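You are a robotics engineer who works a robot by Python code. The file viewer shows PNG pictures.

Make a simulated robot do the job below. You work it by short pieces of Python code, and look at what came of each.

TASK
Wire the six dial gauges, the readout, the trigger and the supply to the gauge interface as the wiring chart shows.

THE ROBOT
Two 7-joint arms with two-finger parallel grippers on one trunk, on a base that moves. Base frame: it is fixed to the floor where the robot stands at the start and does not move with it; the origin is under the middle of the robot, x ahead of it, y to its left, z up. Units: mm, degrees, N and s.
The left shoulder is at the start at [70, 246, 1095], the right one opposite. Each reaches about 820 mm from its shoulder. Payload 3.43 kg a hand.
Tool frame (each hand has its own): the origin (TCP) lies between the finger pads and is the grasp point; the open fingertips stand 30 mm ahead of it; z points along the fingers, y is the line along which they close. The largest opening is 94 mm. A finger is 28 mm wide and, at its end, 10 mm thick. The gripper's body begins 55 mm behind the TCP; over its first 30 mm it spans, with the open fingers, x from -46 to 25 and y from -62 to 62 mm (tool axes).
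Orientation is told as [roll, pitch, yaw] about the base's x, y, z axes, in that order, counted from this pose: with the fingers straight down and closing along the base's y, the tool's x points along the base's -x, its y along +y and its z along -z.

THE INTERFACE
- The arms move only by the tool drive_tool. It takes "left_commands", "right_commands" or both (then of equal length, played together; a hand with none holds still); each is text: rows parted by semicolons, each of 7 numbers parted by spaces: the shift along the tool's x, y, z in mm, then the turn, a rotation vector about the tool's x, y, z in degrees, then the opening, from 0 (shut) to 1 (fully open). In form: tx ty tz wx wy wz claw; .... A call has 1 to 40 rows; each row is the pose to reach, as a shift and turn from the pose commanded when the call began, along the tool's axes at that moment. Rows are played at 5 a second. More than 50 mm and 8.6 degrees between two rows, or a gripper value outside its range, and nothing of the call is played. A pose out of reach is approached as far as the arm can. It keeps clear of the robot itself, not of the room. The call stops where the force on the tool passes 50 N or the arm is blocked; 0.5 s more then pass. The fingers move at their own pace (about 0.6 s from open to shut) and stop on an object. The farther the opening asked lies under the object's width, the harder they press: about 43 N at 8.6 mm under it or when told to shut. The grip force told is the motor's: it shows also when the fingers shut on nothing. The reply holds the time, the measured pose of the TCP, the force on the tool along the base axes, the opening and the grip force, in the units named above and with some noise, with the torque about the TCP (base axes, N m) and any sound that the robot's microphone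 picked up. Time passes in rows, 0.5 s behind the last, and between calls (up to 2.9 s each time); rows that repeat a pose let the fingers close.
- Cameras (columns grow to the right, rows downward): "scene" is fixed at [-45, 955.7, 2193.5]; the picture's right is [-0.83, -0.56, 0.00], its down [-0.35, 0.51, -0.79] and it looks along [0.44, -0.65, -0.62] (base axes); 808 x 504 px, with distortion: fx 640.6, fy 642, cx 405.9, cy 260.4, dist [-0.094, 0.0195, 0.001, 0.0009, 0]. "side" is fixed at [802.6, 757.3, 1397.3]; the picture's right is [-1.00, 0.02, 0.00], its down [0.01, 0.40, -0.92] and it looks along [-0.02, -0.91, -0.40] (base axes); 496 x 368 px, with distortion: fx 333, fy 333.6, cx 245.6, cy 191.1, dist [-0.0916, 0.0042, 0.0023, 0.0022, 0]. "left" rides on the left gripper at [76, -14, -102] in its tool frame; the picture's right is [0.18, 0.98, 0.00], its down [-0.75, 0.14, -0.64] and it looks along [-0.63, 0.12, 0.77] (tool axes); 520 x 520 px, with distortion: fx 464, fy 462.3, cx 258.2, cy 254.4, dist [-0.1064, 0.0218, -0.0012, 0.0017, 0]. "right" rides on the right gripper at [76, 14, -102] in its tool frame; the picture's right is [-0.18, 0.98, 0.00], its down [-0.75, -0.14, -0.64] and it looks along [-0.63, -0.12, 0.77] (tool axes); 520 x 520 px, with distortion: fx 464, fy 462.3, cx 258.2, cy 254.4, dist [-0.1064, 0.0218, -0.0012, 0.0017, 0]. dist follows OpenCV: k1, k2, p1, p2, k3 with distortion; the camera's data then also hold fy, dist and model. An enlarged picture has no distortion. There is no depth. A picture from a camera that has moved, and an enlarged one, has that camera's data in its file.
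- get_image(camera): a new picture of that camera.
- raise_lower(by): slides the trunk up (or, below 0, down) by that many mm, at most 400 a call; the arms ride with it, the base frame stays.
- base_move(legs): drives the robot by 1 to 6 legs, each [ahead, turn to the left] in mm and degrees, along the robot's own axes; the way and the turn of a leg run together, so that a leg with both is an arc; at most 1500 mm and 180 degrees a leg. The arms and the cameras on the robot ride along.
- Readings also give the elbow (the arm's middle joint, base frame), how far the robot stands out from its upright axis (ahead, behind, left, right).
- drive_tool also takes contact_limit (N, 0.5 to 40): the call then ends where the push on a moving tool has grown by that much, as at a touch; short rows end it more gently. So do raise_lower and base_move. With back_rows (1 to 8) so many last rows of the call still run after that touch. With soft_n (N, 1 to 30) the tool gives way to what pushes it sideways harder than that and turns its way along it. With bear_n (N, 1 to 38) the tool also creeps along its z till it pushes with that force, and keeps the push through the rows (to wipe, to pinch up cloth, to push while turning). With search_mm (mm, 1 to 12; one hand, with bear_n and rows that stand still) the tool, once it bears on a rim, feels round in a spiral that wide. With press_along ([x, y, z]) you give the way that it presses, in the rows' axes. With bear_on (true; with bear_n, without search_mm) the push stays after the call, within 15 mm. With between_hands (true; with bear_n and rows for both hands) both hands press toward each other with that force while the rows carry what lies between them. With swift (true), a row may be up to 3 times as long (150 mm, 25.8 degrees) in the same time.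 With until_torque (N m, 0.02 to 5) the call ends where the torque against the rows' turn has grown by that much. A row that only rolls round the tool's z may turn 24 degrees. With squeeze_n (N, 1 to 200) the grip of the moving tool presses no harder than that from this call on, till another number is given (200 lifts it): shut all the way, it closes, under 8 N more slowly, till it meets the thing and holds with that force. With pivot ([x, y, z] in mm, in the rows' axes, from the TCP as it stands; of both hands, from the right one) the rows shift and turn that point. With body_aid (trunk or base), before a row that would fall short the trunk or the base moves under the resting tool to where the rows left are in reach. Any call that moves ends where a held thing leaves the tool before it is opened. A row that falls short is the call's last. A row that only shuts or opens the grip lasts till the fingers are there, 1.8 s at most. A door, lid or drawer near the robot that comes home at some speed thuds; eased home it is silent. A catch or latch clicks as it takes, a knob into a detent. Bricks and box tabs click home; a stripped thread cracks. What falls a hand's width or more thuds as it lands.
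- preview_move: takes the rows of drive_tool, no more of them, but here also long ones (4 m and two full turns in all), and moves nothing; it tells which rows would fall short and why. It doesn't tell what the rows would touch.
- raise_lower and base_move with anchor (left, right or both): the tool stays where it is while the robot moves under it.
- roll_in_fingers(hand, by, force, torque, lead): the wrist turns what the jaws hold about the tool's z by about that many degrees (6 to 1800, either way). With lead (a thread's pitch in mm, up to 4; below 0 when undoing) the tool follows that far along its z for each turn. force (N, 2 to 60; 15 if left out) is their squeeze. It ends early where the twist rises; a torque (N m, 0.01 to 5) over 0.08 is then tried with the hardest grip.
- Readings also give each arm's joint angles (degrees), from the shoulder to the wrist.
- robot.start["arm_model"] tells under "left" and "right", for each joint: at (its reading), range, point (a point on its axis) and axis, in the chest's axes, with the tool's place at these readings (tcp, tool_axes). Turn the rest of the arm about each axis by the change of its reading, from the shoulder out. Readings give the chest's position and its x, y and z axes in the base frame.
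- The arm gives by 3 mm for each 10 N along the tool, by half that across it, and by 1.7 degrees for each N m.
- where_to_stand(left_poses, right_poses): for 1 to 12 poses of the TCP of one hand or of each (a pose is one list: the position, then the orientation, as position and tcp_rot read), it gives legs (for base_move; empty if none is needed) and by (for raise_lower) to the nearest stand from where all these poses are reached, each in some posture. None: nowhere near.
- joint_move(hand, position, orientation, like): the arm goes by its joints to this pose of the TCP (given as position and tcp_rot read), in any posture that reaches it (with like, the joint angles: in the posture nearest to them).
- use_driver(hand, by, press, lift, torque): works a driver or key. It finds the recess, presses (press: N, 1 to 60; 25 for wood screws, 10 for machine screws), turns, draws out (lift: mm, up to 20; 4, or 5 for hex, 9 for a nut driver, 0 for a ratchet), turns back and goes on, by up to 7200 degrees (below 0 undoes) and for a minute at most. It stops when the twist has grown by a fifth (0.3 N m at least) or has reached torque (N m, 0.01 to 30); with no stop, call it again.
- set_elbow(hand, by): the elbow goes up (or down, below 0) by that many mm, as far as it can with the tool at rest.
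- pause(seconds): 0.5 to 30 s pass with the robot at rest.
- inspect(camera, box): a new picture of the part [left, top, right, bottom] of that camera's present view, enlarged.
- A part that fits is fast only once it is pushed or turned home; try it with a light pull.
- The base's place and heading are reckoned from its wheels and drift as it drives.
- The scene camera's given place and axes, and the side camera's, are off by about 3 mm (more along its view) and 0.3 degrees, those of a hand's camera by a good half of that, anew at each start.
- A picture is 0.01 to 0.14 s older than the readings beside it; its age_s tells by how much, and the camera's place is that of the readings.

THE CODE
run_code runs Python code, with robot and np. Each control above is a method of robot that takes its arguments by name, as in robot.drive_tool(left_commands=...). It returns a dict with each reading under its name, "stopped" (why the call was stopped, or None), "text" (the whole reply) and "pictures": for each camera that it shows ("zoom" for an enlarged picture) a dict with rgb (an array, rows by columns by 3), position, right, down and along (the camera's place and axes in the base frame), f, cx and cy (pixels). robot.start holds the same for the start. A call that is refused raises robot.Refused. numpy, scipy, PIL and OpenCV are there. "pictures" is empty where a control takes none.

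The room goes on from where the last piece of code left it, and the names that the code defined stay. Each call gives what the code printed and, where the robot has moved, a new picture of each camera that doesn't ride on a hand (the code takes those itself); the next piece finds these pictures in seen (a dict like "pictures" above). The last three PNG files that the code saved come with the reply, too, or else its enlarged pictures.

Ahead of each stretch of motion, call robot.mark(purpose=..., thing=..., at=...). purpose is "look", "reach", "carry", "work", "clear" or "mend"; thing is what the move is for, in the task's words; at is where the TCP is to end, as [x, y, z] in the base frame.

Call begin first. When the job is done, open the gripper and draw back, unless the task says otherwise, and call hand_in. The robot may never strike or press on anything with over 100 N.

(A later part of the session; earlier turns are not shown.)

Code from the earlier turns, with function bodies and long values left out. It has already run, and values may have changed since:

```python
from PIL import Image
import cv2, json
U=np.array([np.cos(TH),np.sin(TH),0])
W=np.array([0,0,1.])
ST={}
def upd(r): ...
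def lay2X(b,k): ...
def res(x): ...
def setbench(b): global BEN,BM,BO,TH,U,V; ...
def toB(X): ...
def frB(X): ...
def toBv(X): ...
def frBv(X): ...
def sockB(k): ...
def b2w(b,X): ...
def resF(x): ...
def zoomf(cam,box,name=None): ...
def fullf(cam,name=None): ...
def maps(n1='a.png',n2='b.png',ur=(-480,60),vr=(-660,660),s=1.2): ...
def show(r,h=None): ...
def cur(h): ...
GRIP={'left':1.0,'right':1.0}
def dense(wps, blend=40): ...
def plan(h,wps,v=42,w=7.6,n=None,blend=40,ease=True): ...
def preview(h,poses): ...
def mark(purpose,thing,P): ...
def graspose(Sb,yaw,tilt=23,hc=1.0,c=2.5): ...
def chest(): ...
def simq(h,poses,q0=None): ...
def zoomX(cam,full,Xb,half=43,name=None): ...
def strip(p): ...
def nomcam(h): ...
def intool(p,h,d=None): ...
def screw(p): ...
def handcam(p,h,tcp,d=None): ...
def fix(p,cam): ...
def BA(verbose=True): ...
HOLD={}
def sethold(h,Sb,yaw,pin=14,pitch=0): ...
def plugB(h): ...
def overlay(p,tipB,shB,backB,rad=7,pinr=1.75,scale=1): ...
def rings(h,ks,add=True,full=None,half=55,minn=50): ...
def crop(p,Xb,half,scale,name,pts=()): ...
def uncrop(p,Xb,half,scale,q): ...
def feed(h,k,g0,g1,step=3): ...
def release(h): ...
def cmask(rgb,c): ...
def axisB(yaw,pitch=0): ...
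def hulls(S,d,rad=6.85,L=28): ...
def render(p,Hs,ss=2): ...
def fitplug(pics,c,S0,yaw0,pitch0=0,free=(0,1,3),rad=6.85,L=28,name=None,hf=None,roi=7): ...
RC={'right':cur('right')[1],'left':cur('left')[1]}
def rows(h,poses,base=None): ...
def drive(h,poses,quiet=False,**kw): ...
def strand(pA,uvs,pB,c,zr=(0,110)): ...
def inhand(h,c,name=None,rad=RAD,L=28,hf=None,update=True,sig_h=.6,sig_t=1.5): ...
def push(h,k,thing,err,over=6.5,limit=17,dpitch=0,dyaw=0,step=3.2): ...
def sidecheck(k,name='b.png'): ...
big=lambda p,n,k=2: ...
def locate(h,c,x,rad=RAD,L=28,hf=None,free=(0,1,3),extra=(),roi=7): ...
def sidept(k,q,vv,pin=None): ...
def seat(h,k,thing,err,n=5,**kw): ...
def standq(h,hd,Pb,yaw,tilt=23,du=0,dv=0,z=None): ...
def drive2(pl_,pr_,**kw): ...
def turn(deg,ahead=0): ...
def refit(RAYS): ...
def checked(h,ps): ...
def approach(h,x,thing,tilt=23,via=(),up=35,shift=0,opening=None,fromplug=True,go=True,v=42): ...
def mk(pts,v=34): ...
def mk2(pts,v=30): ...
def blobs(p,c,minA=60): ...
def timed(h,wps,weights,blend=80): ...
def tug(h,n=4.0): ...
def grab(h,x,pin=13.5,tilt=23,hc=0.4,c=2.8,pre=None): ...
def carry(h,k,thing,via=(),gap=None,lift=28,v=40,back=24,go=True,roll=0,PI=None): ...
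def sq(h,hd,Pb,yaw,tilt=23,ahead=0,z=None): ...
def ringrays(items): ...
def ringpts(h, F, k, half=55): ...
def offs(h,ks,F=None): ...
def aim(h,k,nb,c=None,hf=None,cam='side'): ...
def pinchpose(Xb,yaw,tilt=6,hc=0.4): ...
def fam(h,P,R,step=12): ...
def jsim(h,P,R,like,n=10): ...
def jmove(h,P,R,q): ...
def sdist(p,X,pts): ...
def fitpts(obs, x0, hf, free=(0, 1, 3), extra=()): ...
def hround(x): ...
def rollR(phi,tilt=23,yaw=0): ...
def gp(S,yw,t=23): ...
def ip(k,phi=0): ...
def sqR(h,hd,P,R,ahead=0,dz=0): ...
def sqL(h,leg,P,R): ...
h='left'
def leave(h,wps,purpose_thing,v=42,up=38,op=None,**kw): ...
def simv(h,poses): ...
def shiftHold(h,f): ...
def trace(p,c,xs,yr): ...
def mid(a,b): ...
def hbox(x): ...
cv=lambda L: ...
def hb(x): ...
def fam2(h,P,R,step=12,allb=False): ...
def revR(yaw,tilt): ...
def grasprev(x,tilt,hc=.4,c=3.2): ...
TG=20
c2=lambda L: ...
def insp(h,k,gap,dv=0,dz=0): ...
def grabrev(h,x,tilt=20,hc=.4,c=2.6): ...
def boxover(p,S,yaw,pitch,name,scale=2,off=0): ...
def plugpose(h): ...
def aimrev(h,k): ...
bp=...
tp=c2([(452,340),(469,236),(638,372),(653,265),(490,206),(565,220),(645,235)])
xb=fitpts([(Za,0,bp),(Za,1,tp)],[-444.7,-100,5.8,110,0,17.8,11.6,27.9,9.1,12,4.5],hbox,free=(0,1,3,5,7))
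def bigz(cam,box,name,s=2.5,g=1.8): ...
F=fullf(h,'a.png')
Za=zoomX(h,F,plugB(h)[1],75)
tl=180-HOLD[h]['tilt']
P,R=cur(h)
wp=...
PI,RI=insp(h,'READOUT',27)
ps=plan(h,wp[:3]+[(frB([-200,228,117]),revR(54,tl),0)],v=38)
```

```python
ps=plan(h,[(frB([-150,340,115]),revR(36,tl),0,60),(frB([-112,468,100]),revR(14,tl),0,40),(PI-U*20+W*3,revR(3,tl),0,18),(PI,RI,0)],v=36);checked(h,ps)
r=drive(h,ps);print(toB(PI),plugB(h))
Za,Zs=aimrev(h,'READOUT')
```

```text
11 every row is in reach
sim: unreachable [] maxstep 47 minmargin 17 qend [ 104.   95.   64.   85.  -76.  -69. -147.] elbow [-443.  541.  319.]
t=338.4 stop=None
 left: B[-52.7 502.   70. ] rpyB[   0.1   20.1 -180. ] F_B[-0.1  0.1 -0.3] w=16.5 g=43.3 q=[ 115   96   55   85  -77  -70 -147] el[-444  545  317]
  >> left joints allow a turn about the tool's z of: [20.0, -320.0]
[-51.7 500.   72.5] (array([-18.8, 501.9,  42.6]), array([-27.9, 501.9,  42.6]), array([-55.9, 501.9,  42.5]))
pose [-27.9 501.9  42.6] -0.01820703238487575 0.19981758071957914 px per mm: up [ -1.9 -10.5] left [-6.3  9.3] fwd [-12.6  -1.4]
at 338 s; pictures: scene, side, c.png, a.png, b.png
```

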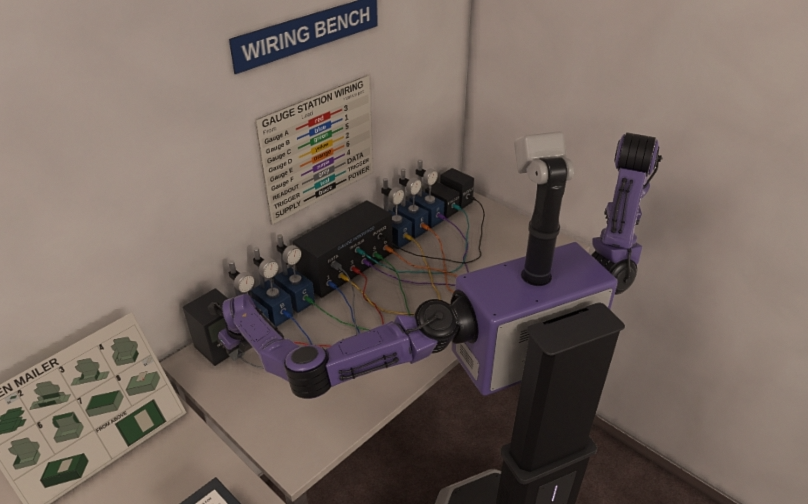

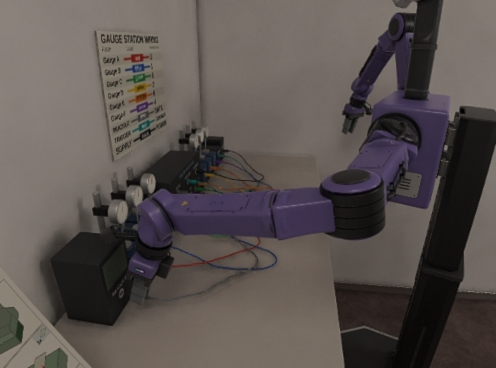

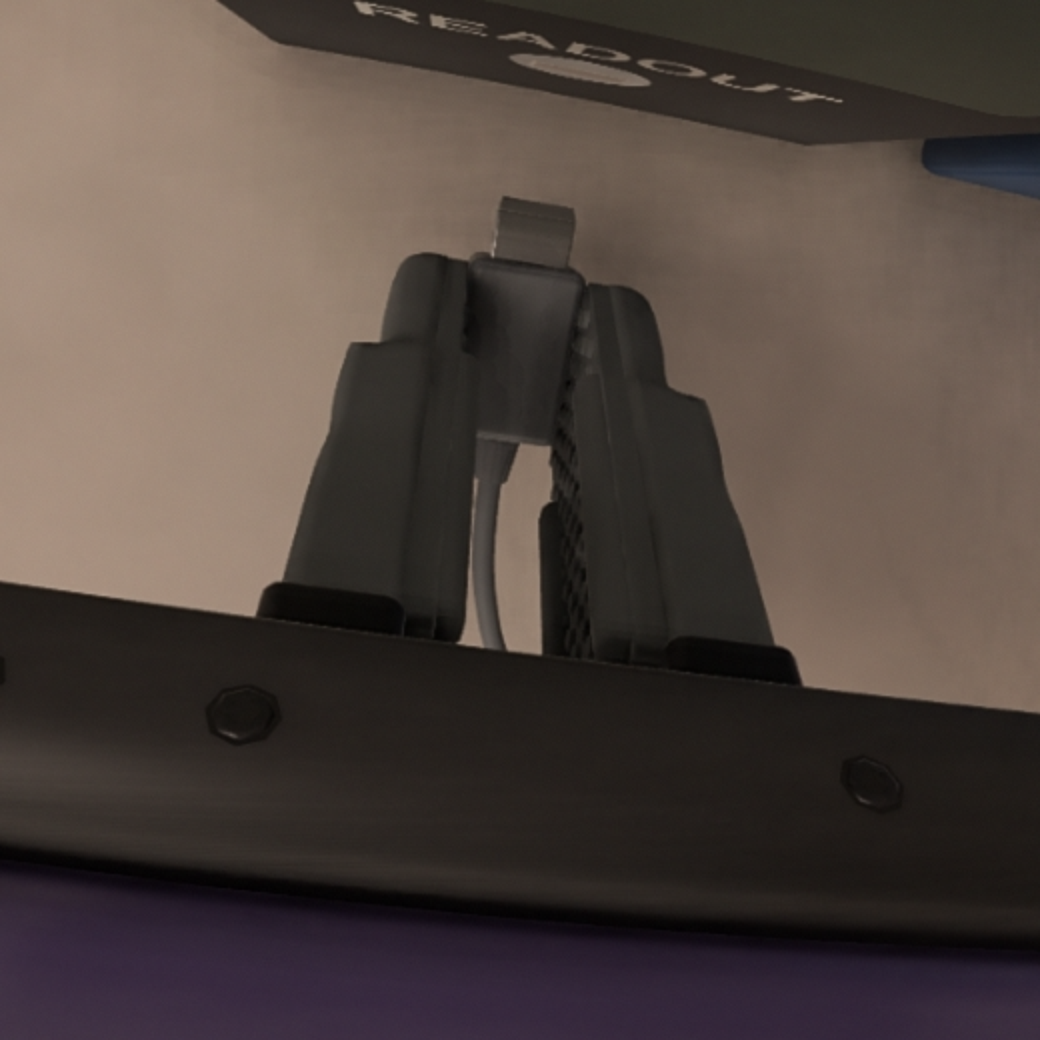

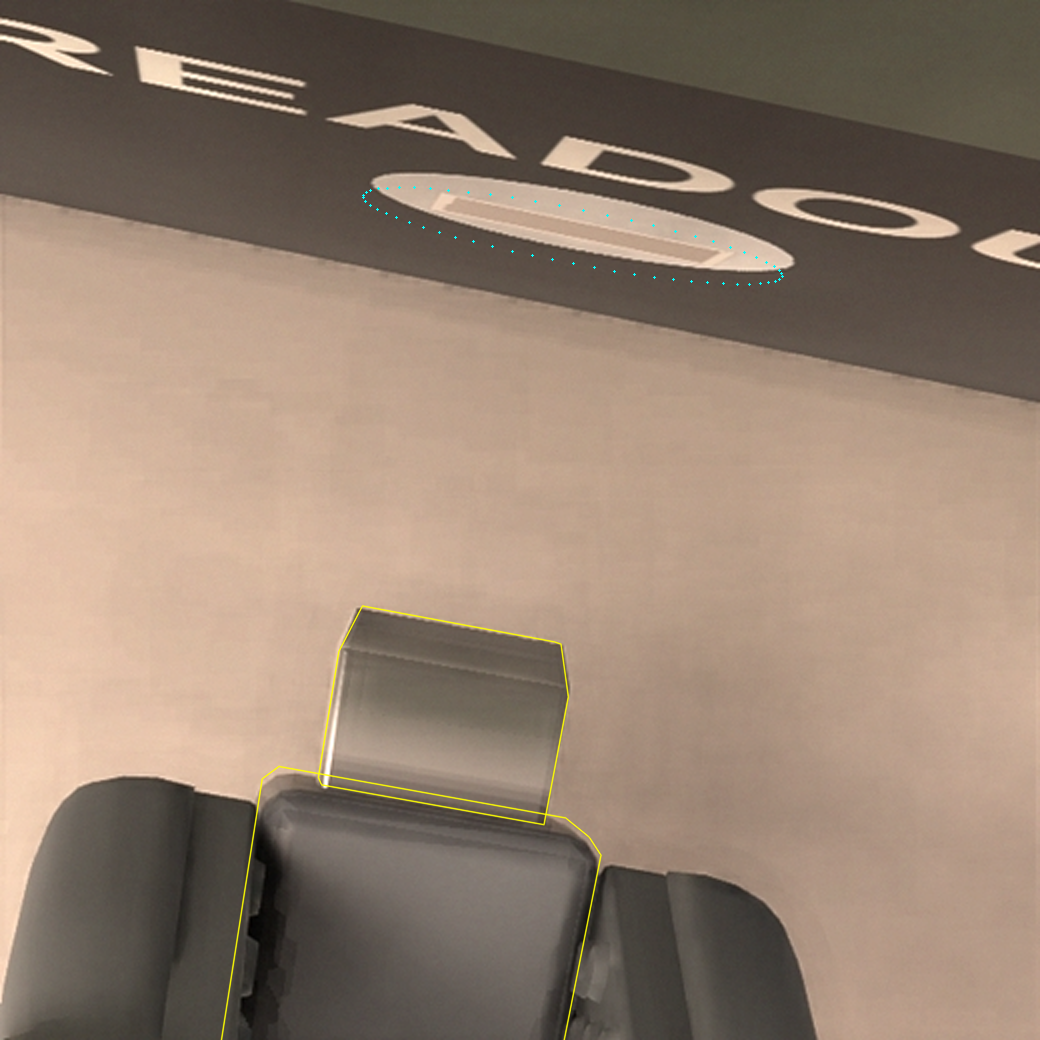

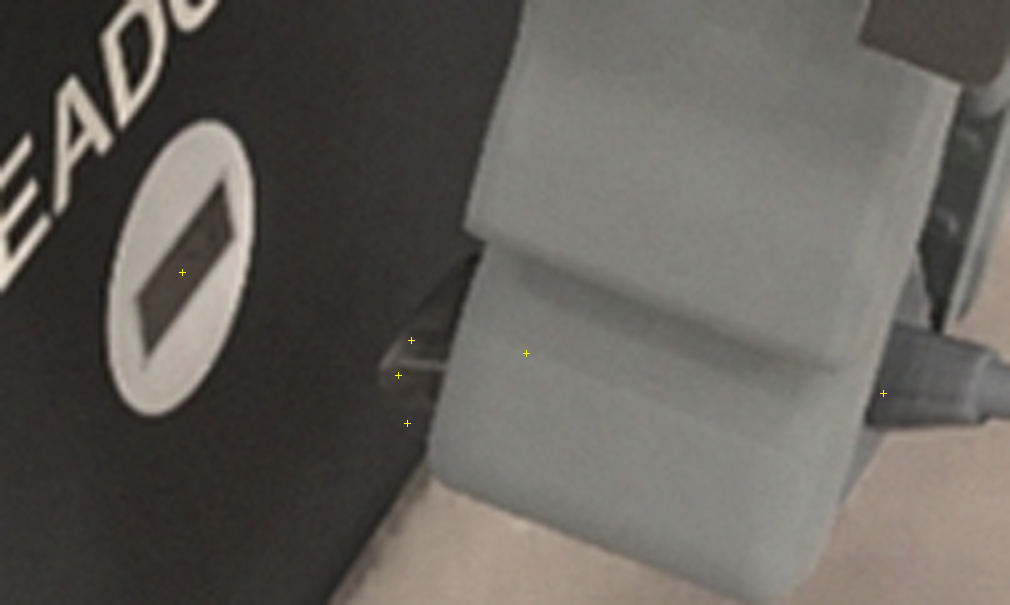

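```python
r=seat(h,'READOUT','grey plug into READOUT',[-19.5,2.25,-1.0],n=5)
Zs=bigz('side',[70,205,200,302],'a.png',2)
```

```text
t=341.3 stop=None
 left: B[-24.1 498.7  72.3] rpyB[  0.   19.3 179.8] F_B[-12.8  -0.8   1.5] w=16.5 g=43.2 q=[ 113   88   52   76  -71  -66 -151] el[-409  524  329]
  >> left joints allow a turn about the tool's z of: [20.0, -320.0]
  >> heard: snap
moved [28.6 -3.3  2.3] wanted [28.6 -2.2  1. ] plug [  0.2 498.6  44.5]
t=342.1 stop=None
 left: B[-24.5 498.6  71.8] rpyB[  0.   20.4 179.9] F_B[3.5 2.4 2.3] w=16.5 g=43.4 q=[ 114   90   52   78  -73  -66 -150] el[-419  530  331]
  >> left joints allow a turn about the tool's z of: [20.0, -320.0]
pull moved [-0.4 -0.1 -0.5]
at 342 s; pictures: scene, side, b.png, a.png
```

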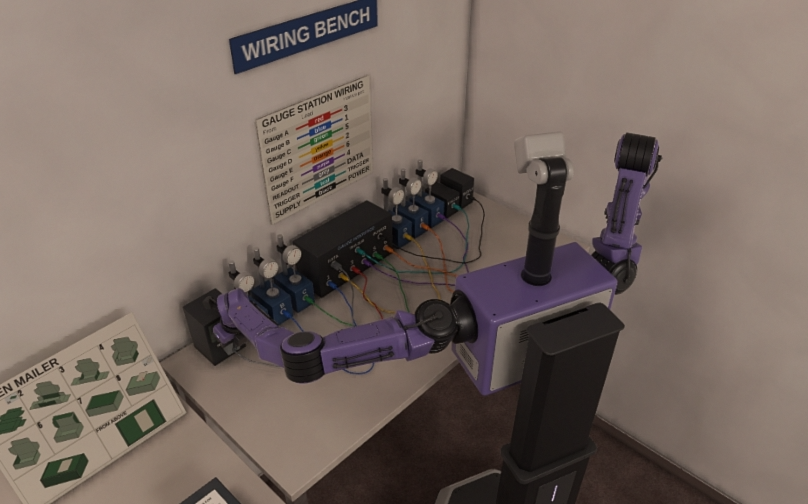

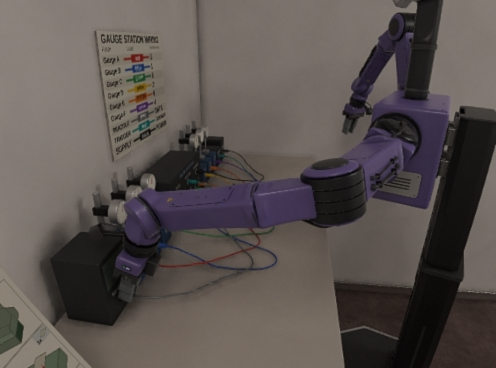

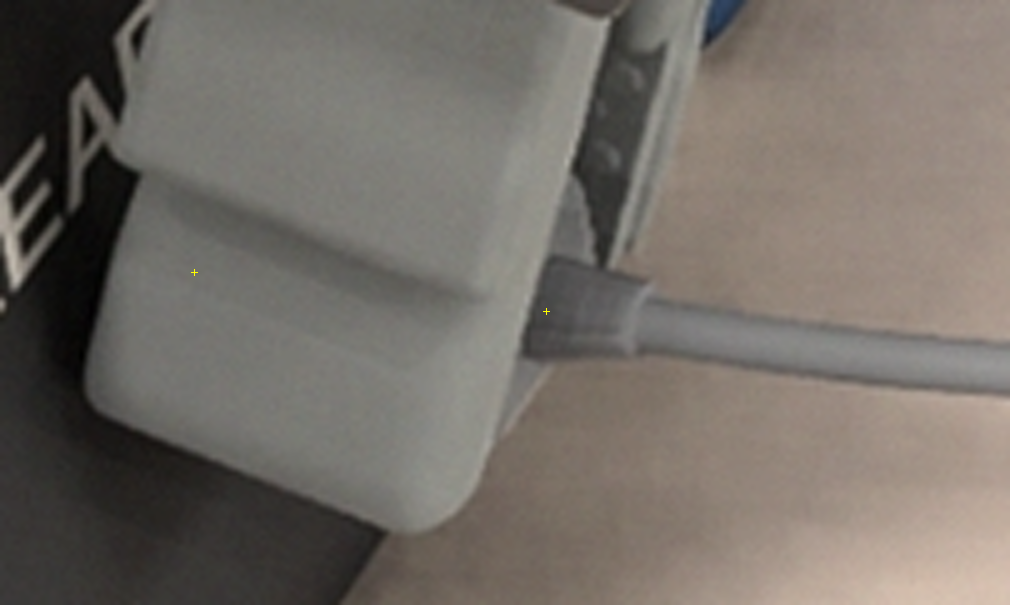

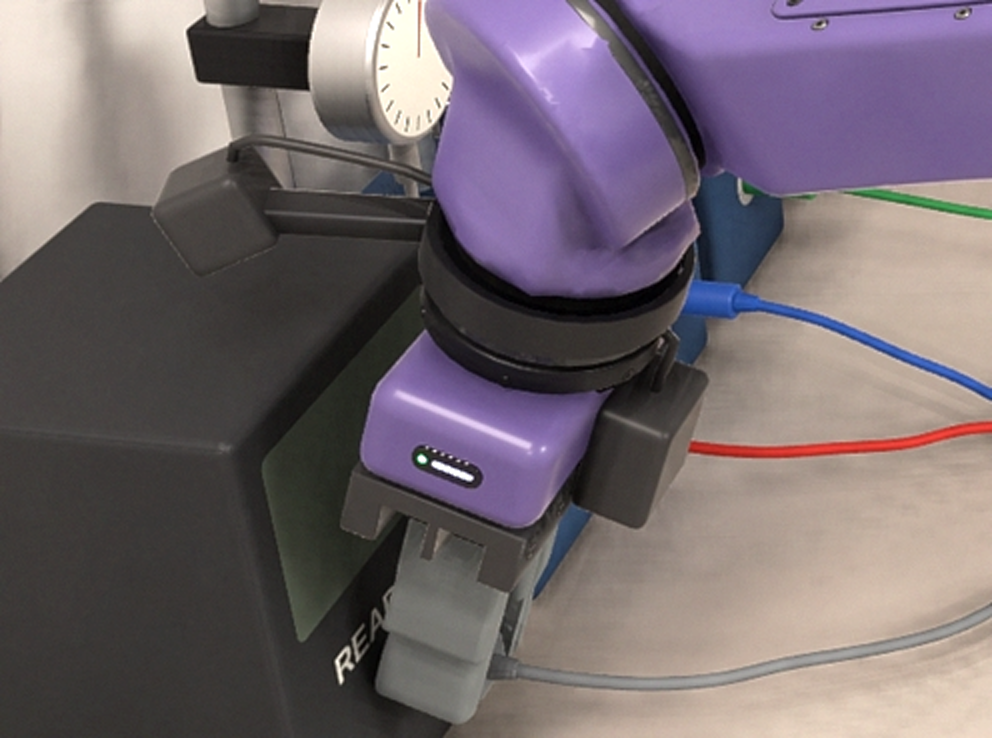

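```python
P,R=cur(h);R=RC[h];Fc=np.array(ST[h+'_contact_force'])*.25;GRIP[h]=.34
ps=[(P+Fc,R,.34)]*2+[(p+Fc,r_,g) for p,r_,g in plan(h,[(P-R[:,2]*38-U*5,R,.34,16),(frB([-130,510,165]),revR(6,14),.6,60),(frB([-225,530,200]),revR(18,4),.9)],v=40)]
checked(h,ps);simv(h,ps)
mark('clear','grey plug in READOUT',ps[-1][0]);r=drive(h,ps)
```

```text
10 every row is in reach
sim: unreachable [] maxstep 26 minmargin 22 qend [ 122.  121.   81.  109.  -47. -141.  -97.] elbow [-547.  557.  265.]
[-24. 499.  72.] [ 139.   89.   26.   77.  -72.  -66. -150.] 21 [-413.  528.  332.]
[-24. 499.  72.] [ 139.   89.   26.   77.  -72.  -66. -150.] 21 [-413.  528.  332.]
[-31. 499.  88.] [ 139.   93.   33.   80.  -75.  -73. -147.] 24 [-427.  535.  317.]
[-52. 501. 115.] [ 142.  101.   40.   86.  -78.  -86. -142.] 27 [-448.  541.  291.]
[-84. 505. 136.] [ 139.  107.   50.   93.  -77.  -99. -134.] 30 [-470.  546.  275.]
[-117.  510.  156.] [ 134.  111.   60.   99.  -72. -108. -128.] 36 [-491.  550.  268.]
[-151.  516.  173.] [ 133.  115.   66.  103.  -66. -121. -118.] 32 [-508.  551.  259.]
[-187.  523.  187.] [ 127.  117.   74.  106.  -58. -130. -109.] 29 [-527.  555.  263.]
[-213.  528.  197.] [ 123.  120.   79.  109.  -50. -137. -101.] 26 [-541.  556.  265.]
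[-224.  531.  201.] [ 122.  121.   81.  109.  -47. -141.  -97.] 23 [-547.  557.  265.]
t=344.6 stop=None
 left: B[-227.   529.7  200.9] rpyB[   0.1    4.2 -162. ] F_B[-0.  -1.   0.2] w=84.7 g=0.1 q=[ 110  120   88  110  -49 -131 -104] el[-560  564  288]
  >> left joints allow a turn about the tool's z of: [90.0, -330.0]
at 345 s; pictures: scene, side
```

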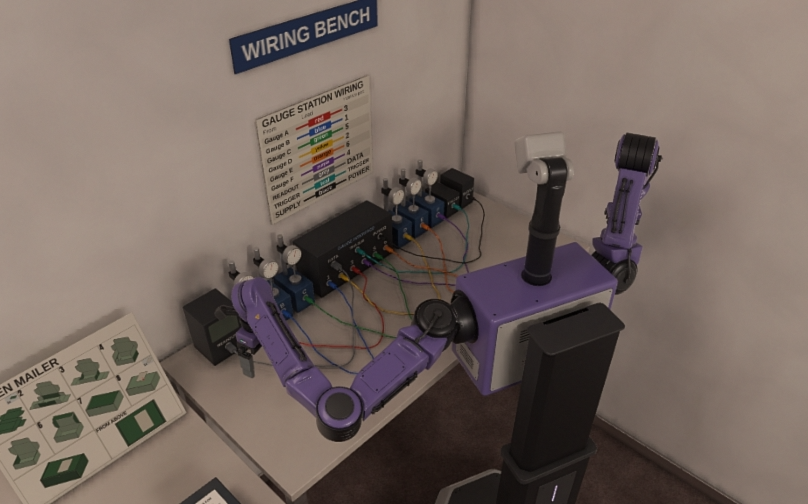

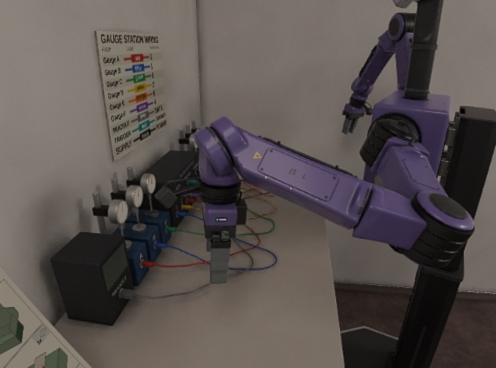

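```python
S1=fullf('side');S2=fullf('scene')
keys=['READOUT','A','B','C','DATA','1','2','3','TRIG','4','5','6','POWER','D','E','F','TRIGBOX','SUPPLY']
tiles=[]
for k in keys:
    cam='side' if k in('READOUT','A','B','C','1') else 'scene'
    C=sockB(k)+[-14,0,4];p=zoomX(cam,S1 if cam=='side' else S2,C,41 if cam=='side' else 67);sc=p['f']/np.linalg.norm(p['position']-frB(C));half=int(36*sc)
    im=crop(p,C,half,3,None,[sockB(k)-[28,0,0]]);im=cv2.resize(im,(400,240),interpolation=cv2.INTER_AREA);cv2.putText(im,k,(5,232),0,.7,(255,255,255),2);tiles.append(im)
tiles+=[np.zeros_like(tiles[0])]*2
Image.fromarray(np.vstack([np.hstack(tiles[i:i+4]) for i in range(0,20,4)])).save('a.png')
bigz('scene',[245,70,385,230],'b.png',1.8,1.15)
bigz('scene',[270,150,510,345],'c.png',1.8,1.4);pass
```

```text
at 345 s; pictures: a.png, b.png, c.png
```

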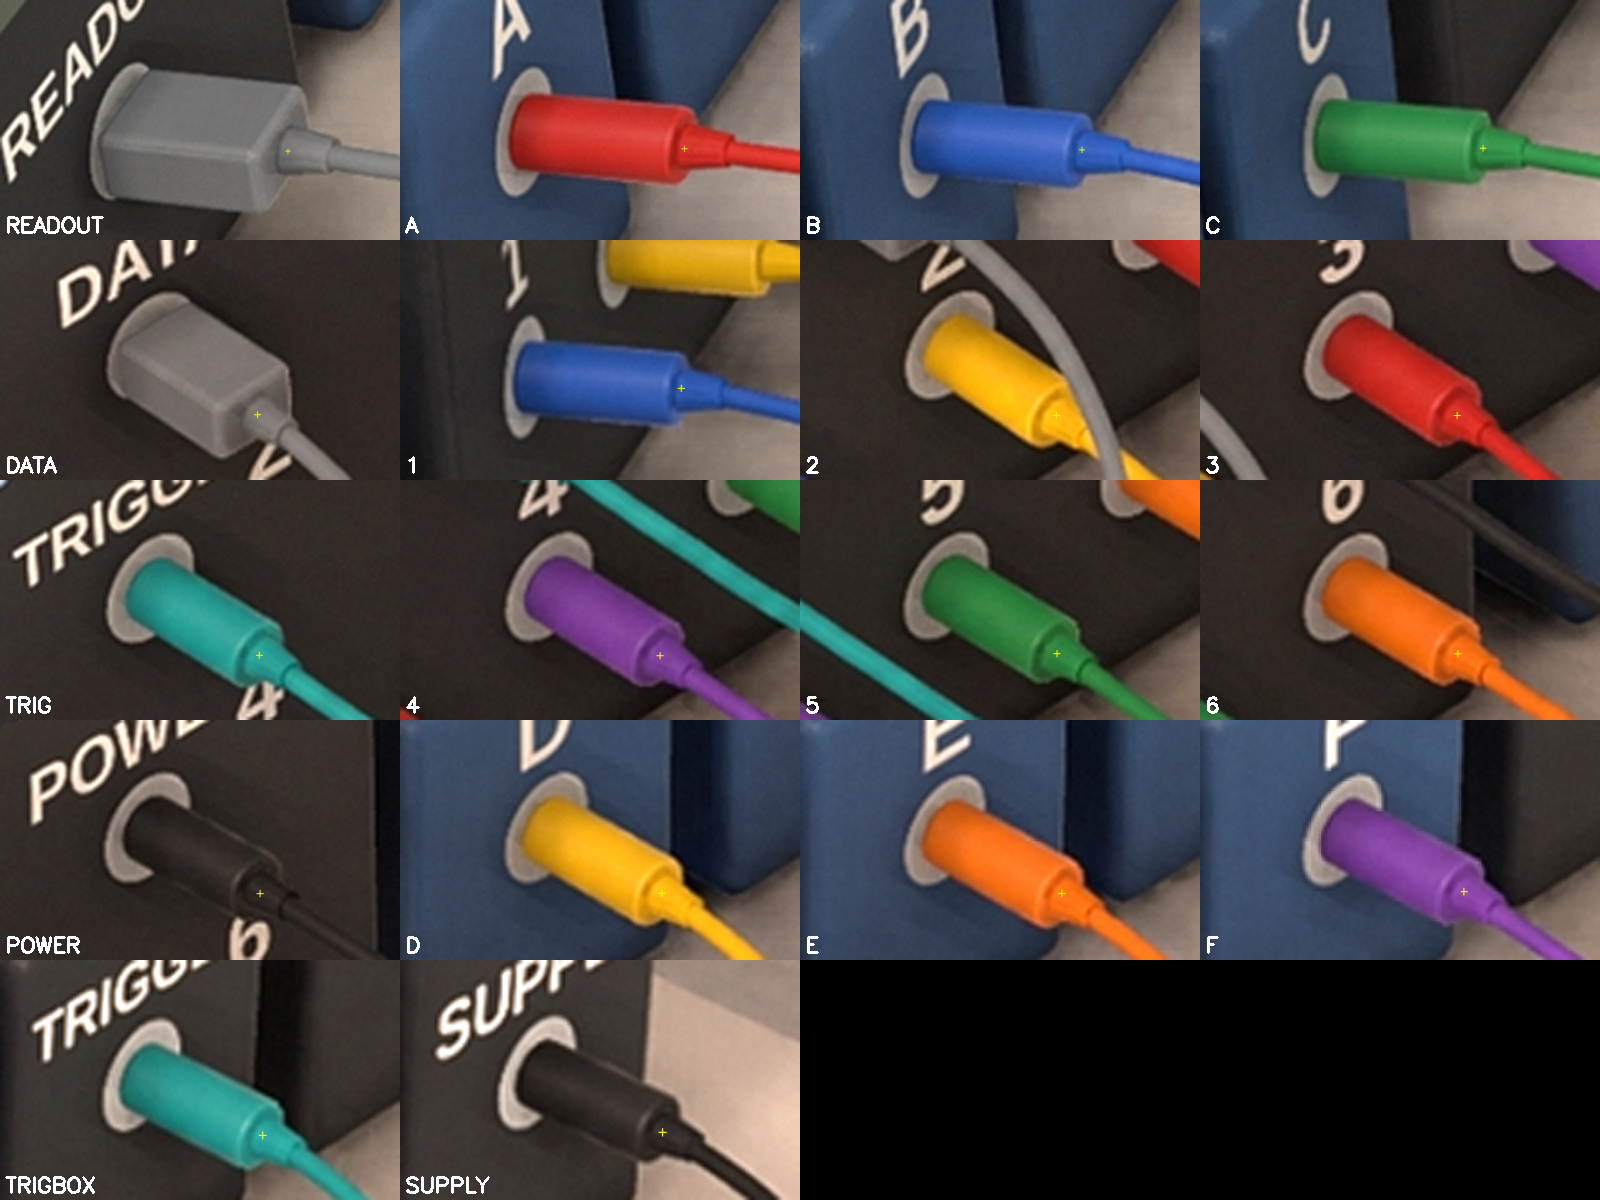

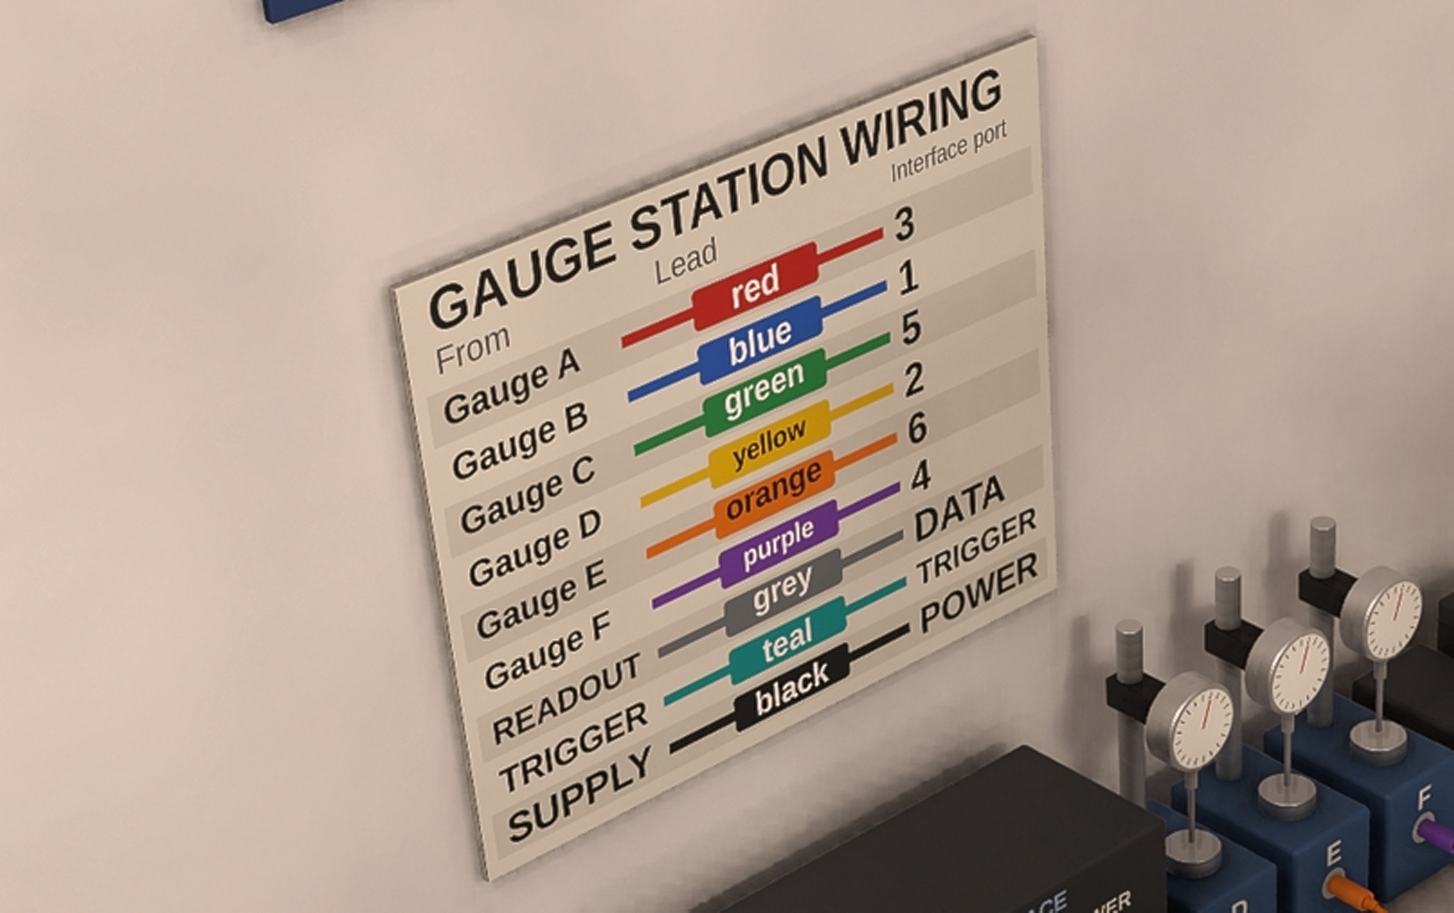

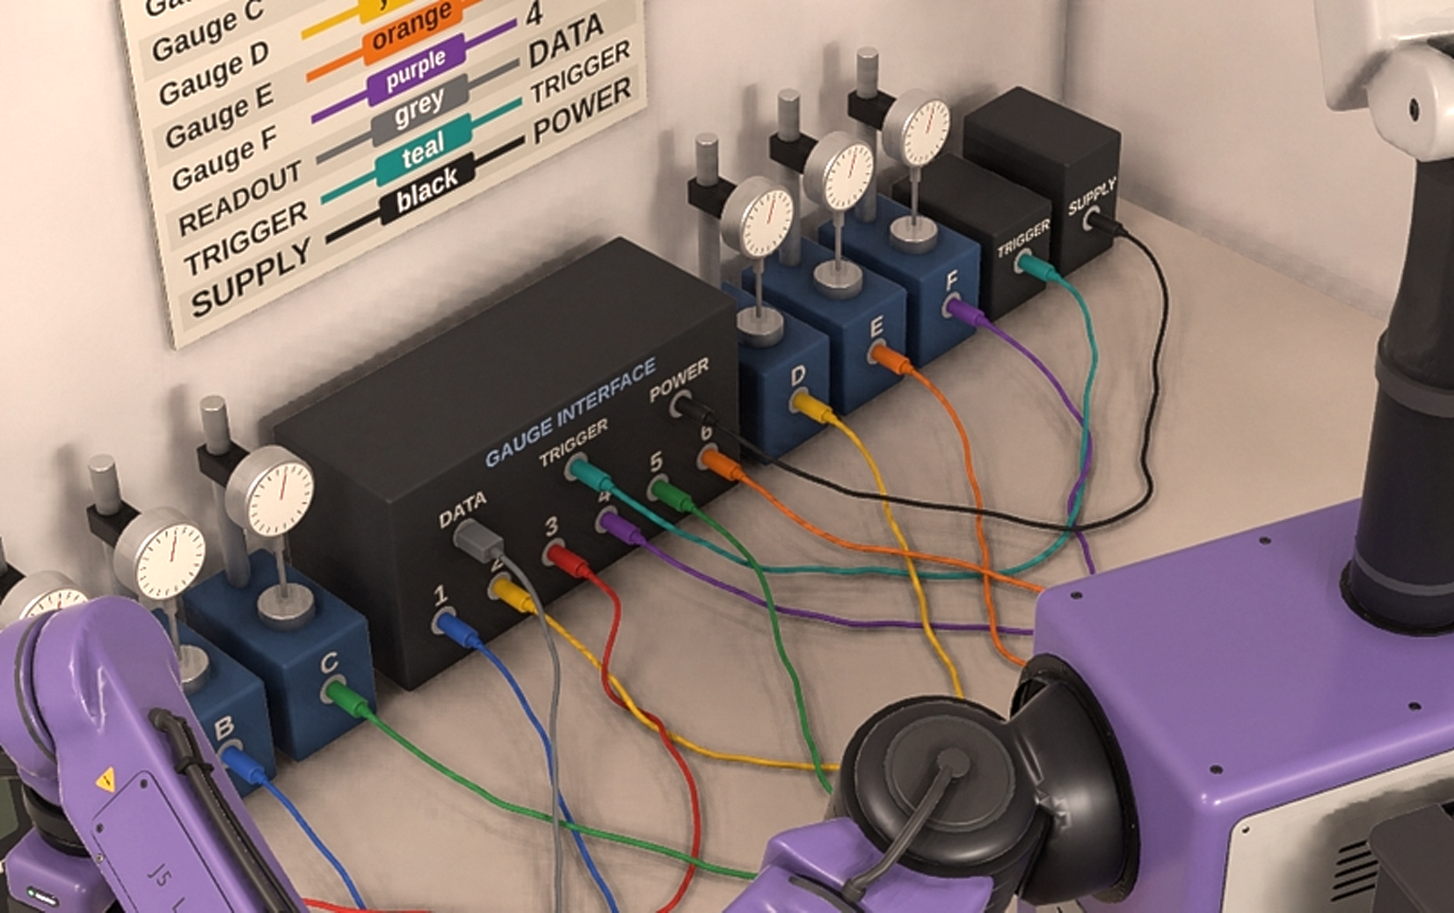

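Request:
hand_in()

```text
Handed in.
```

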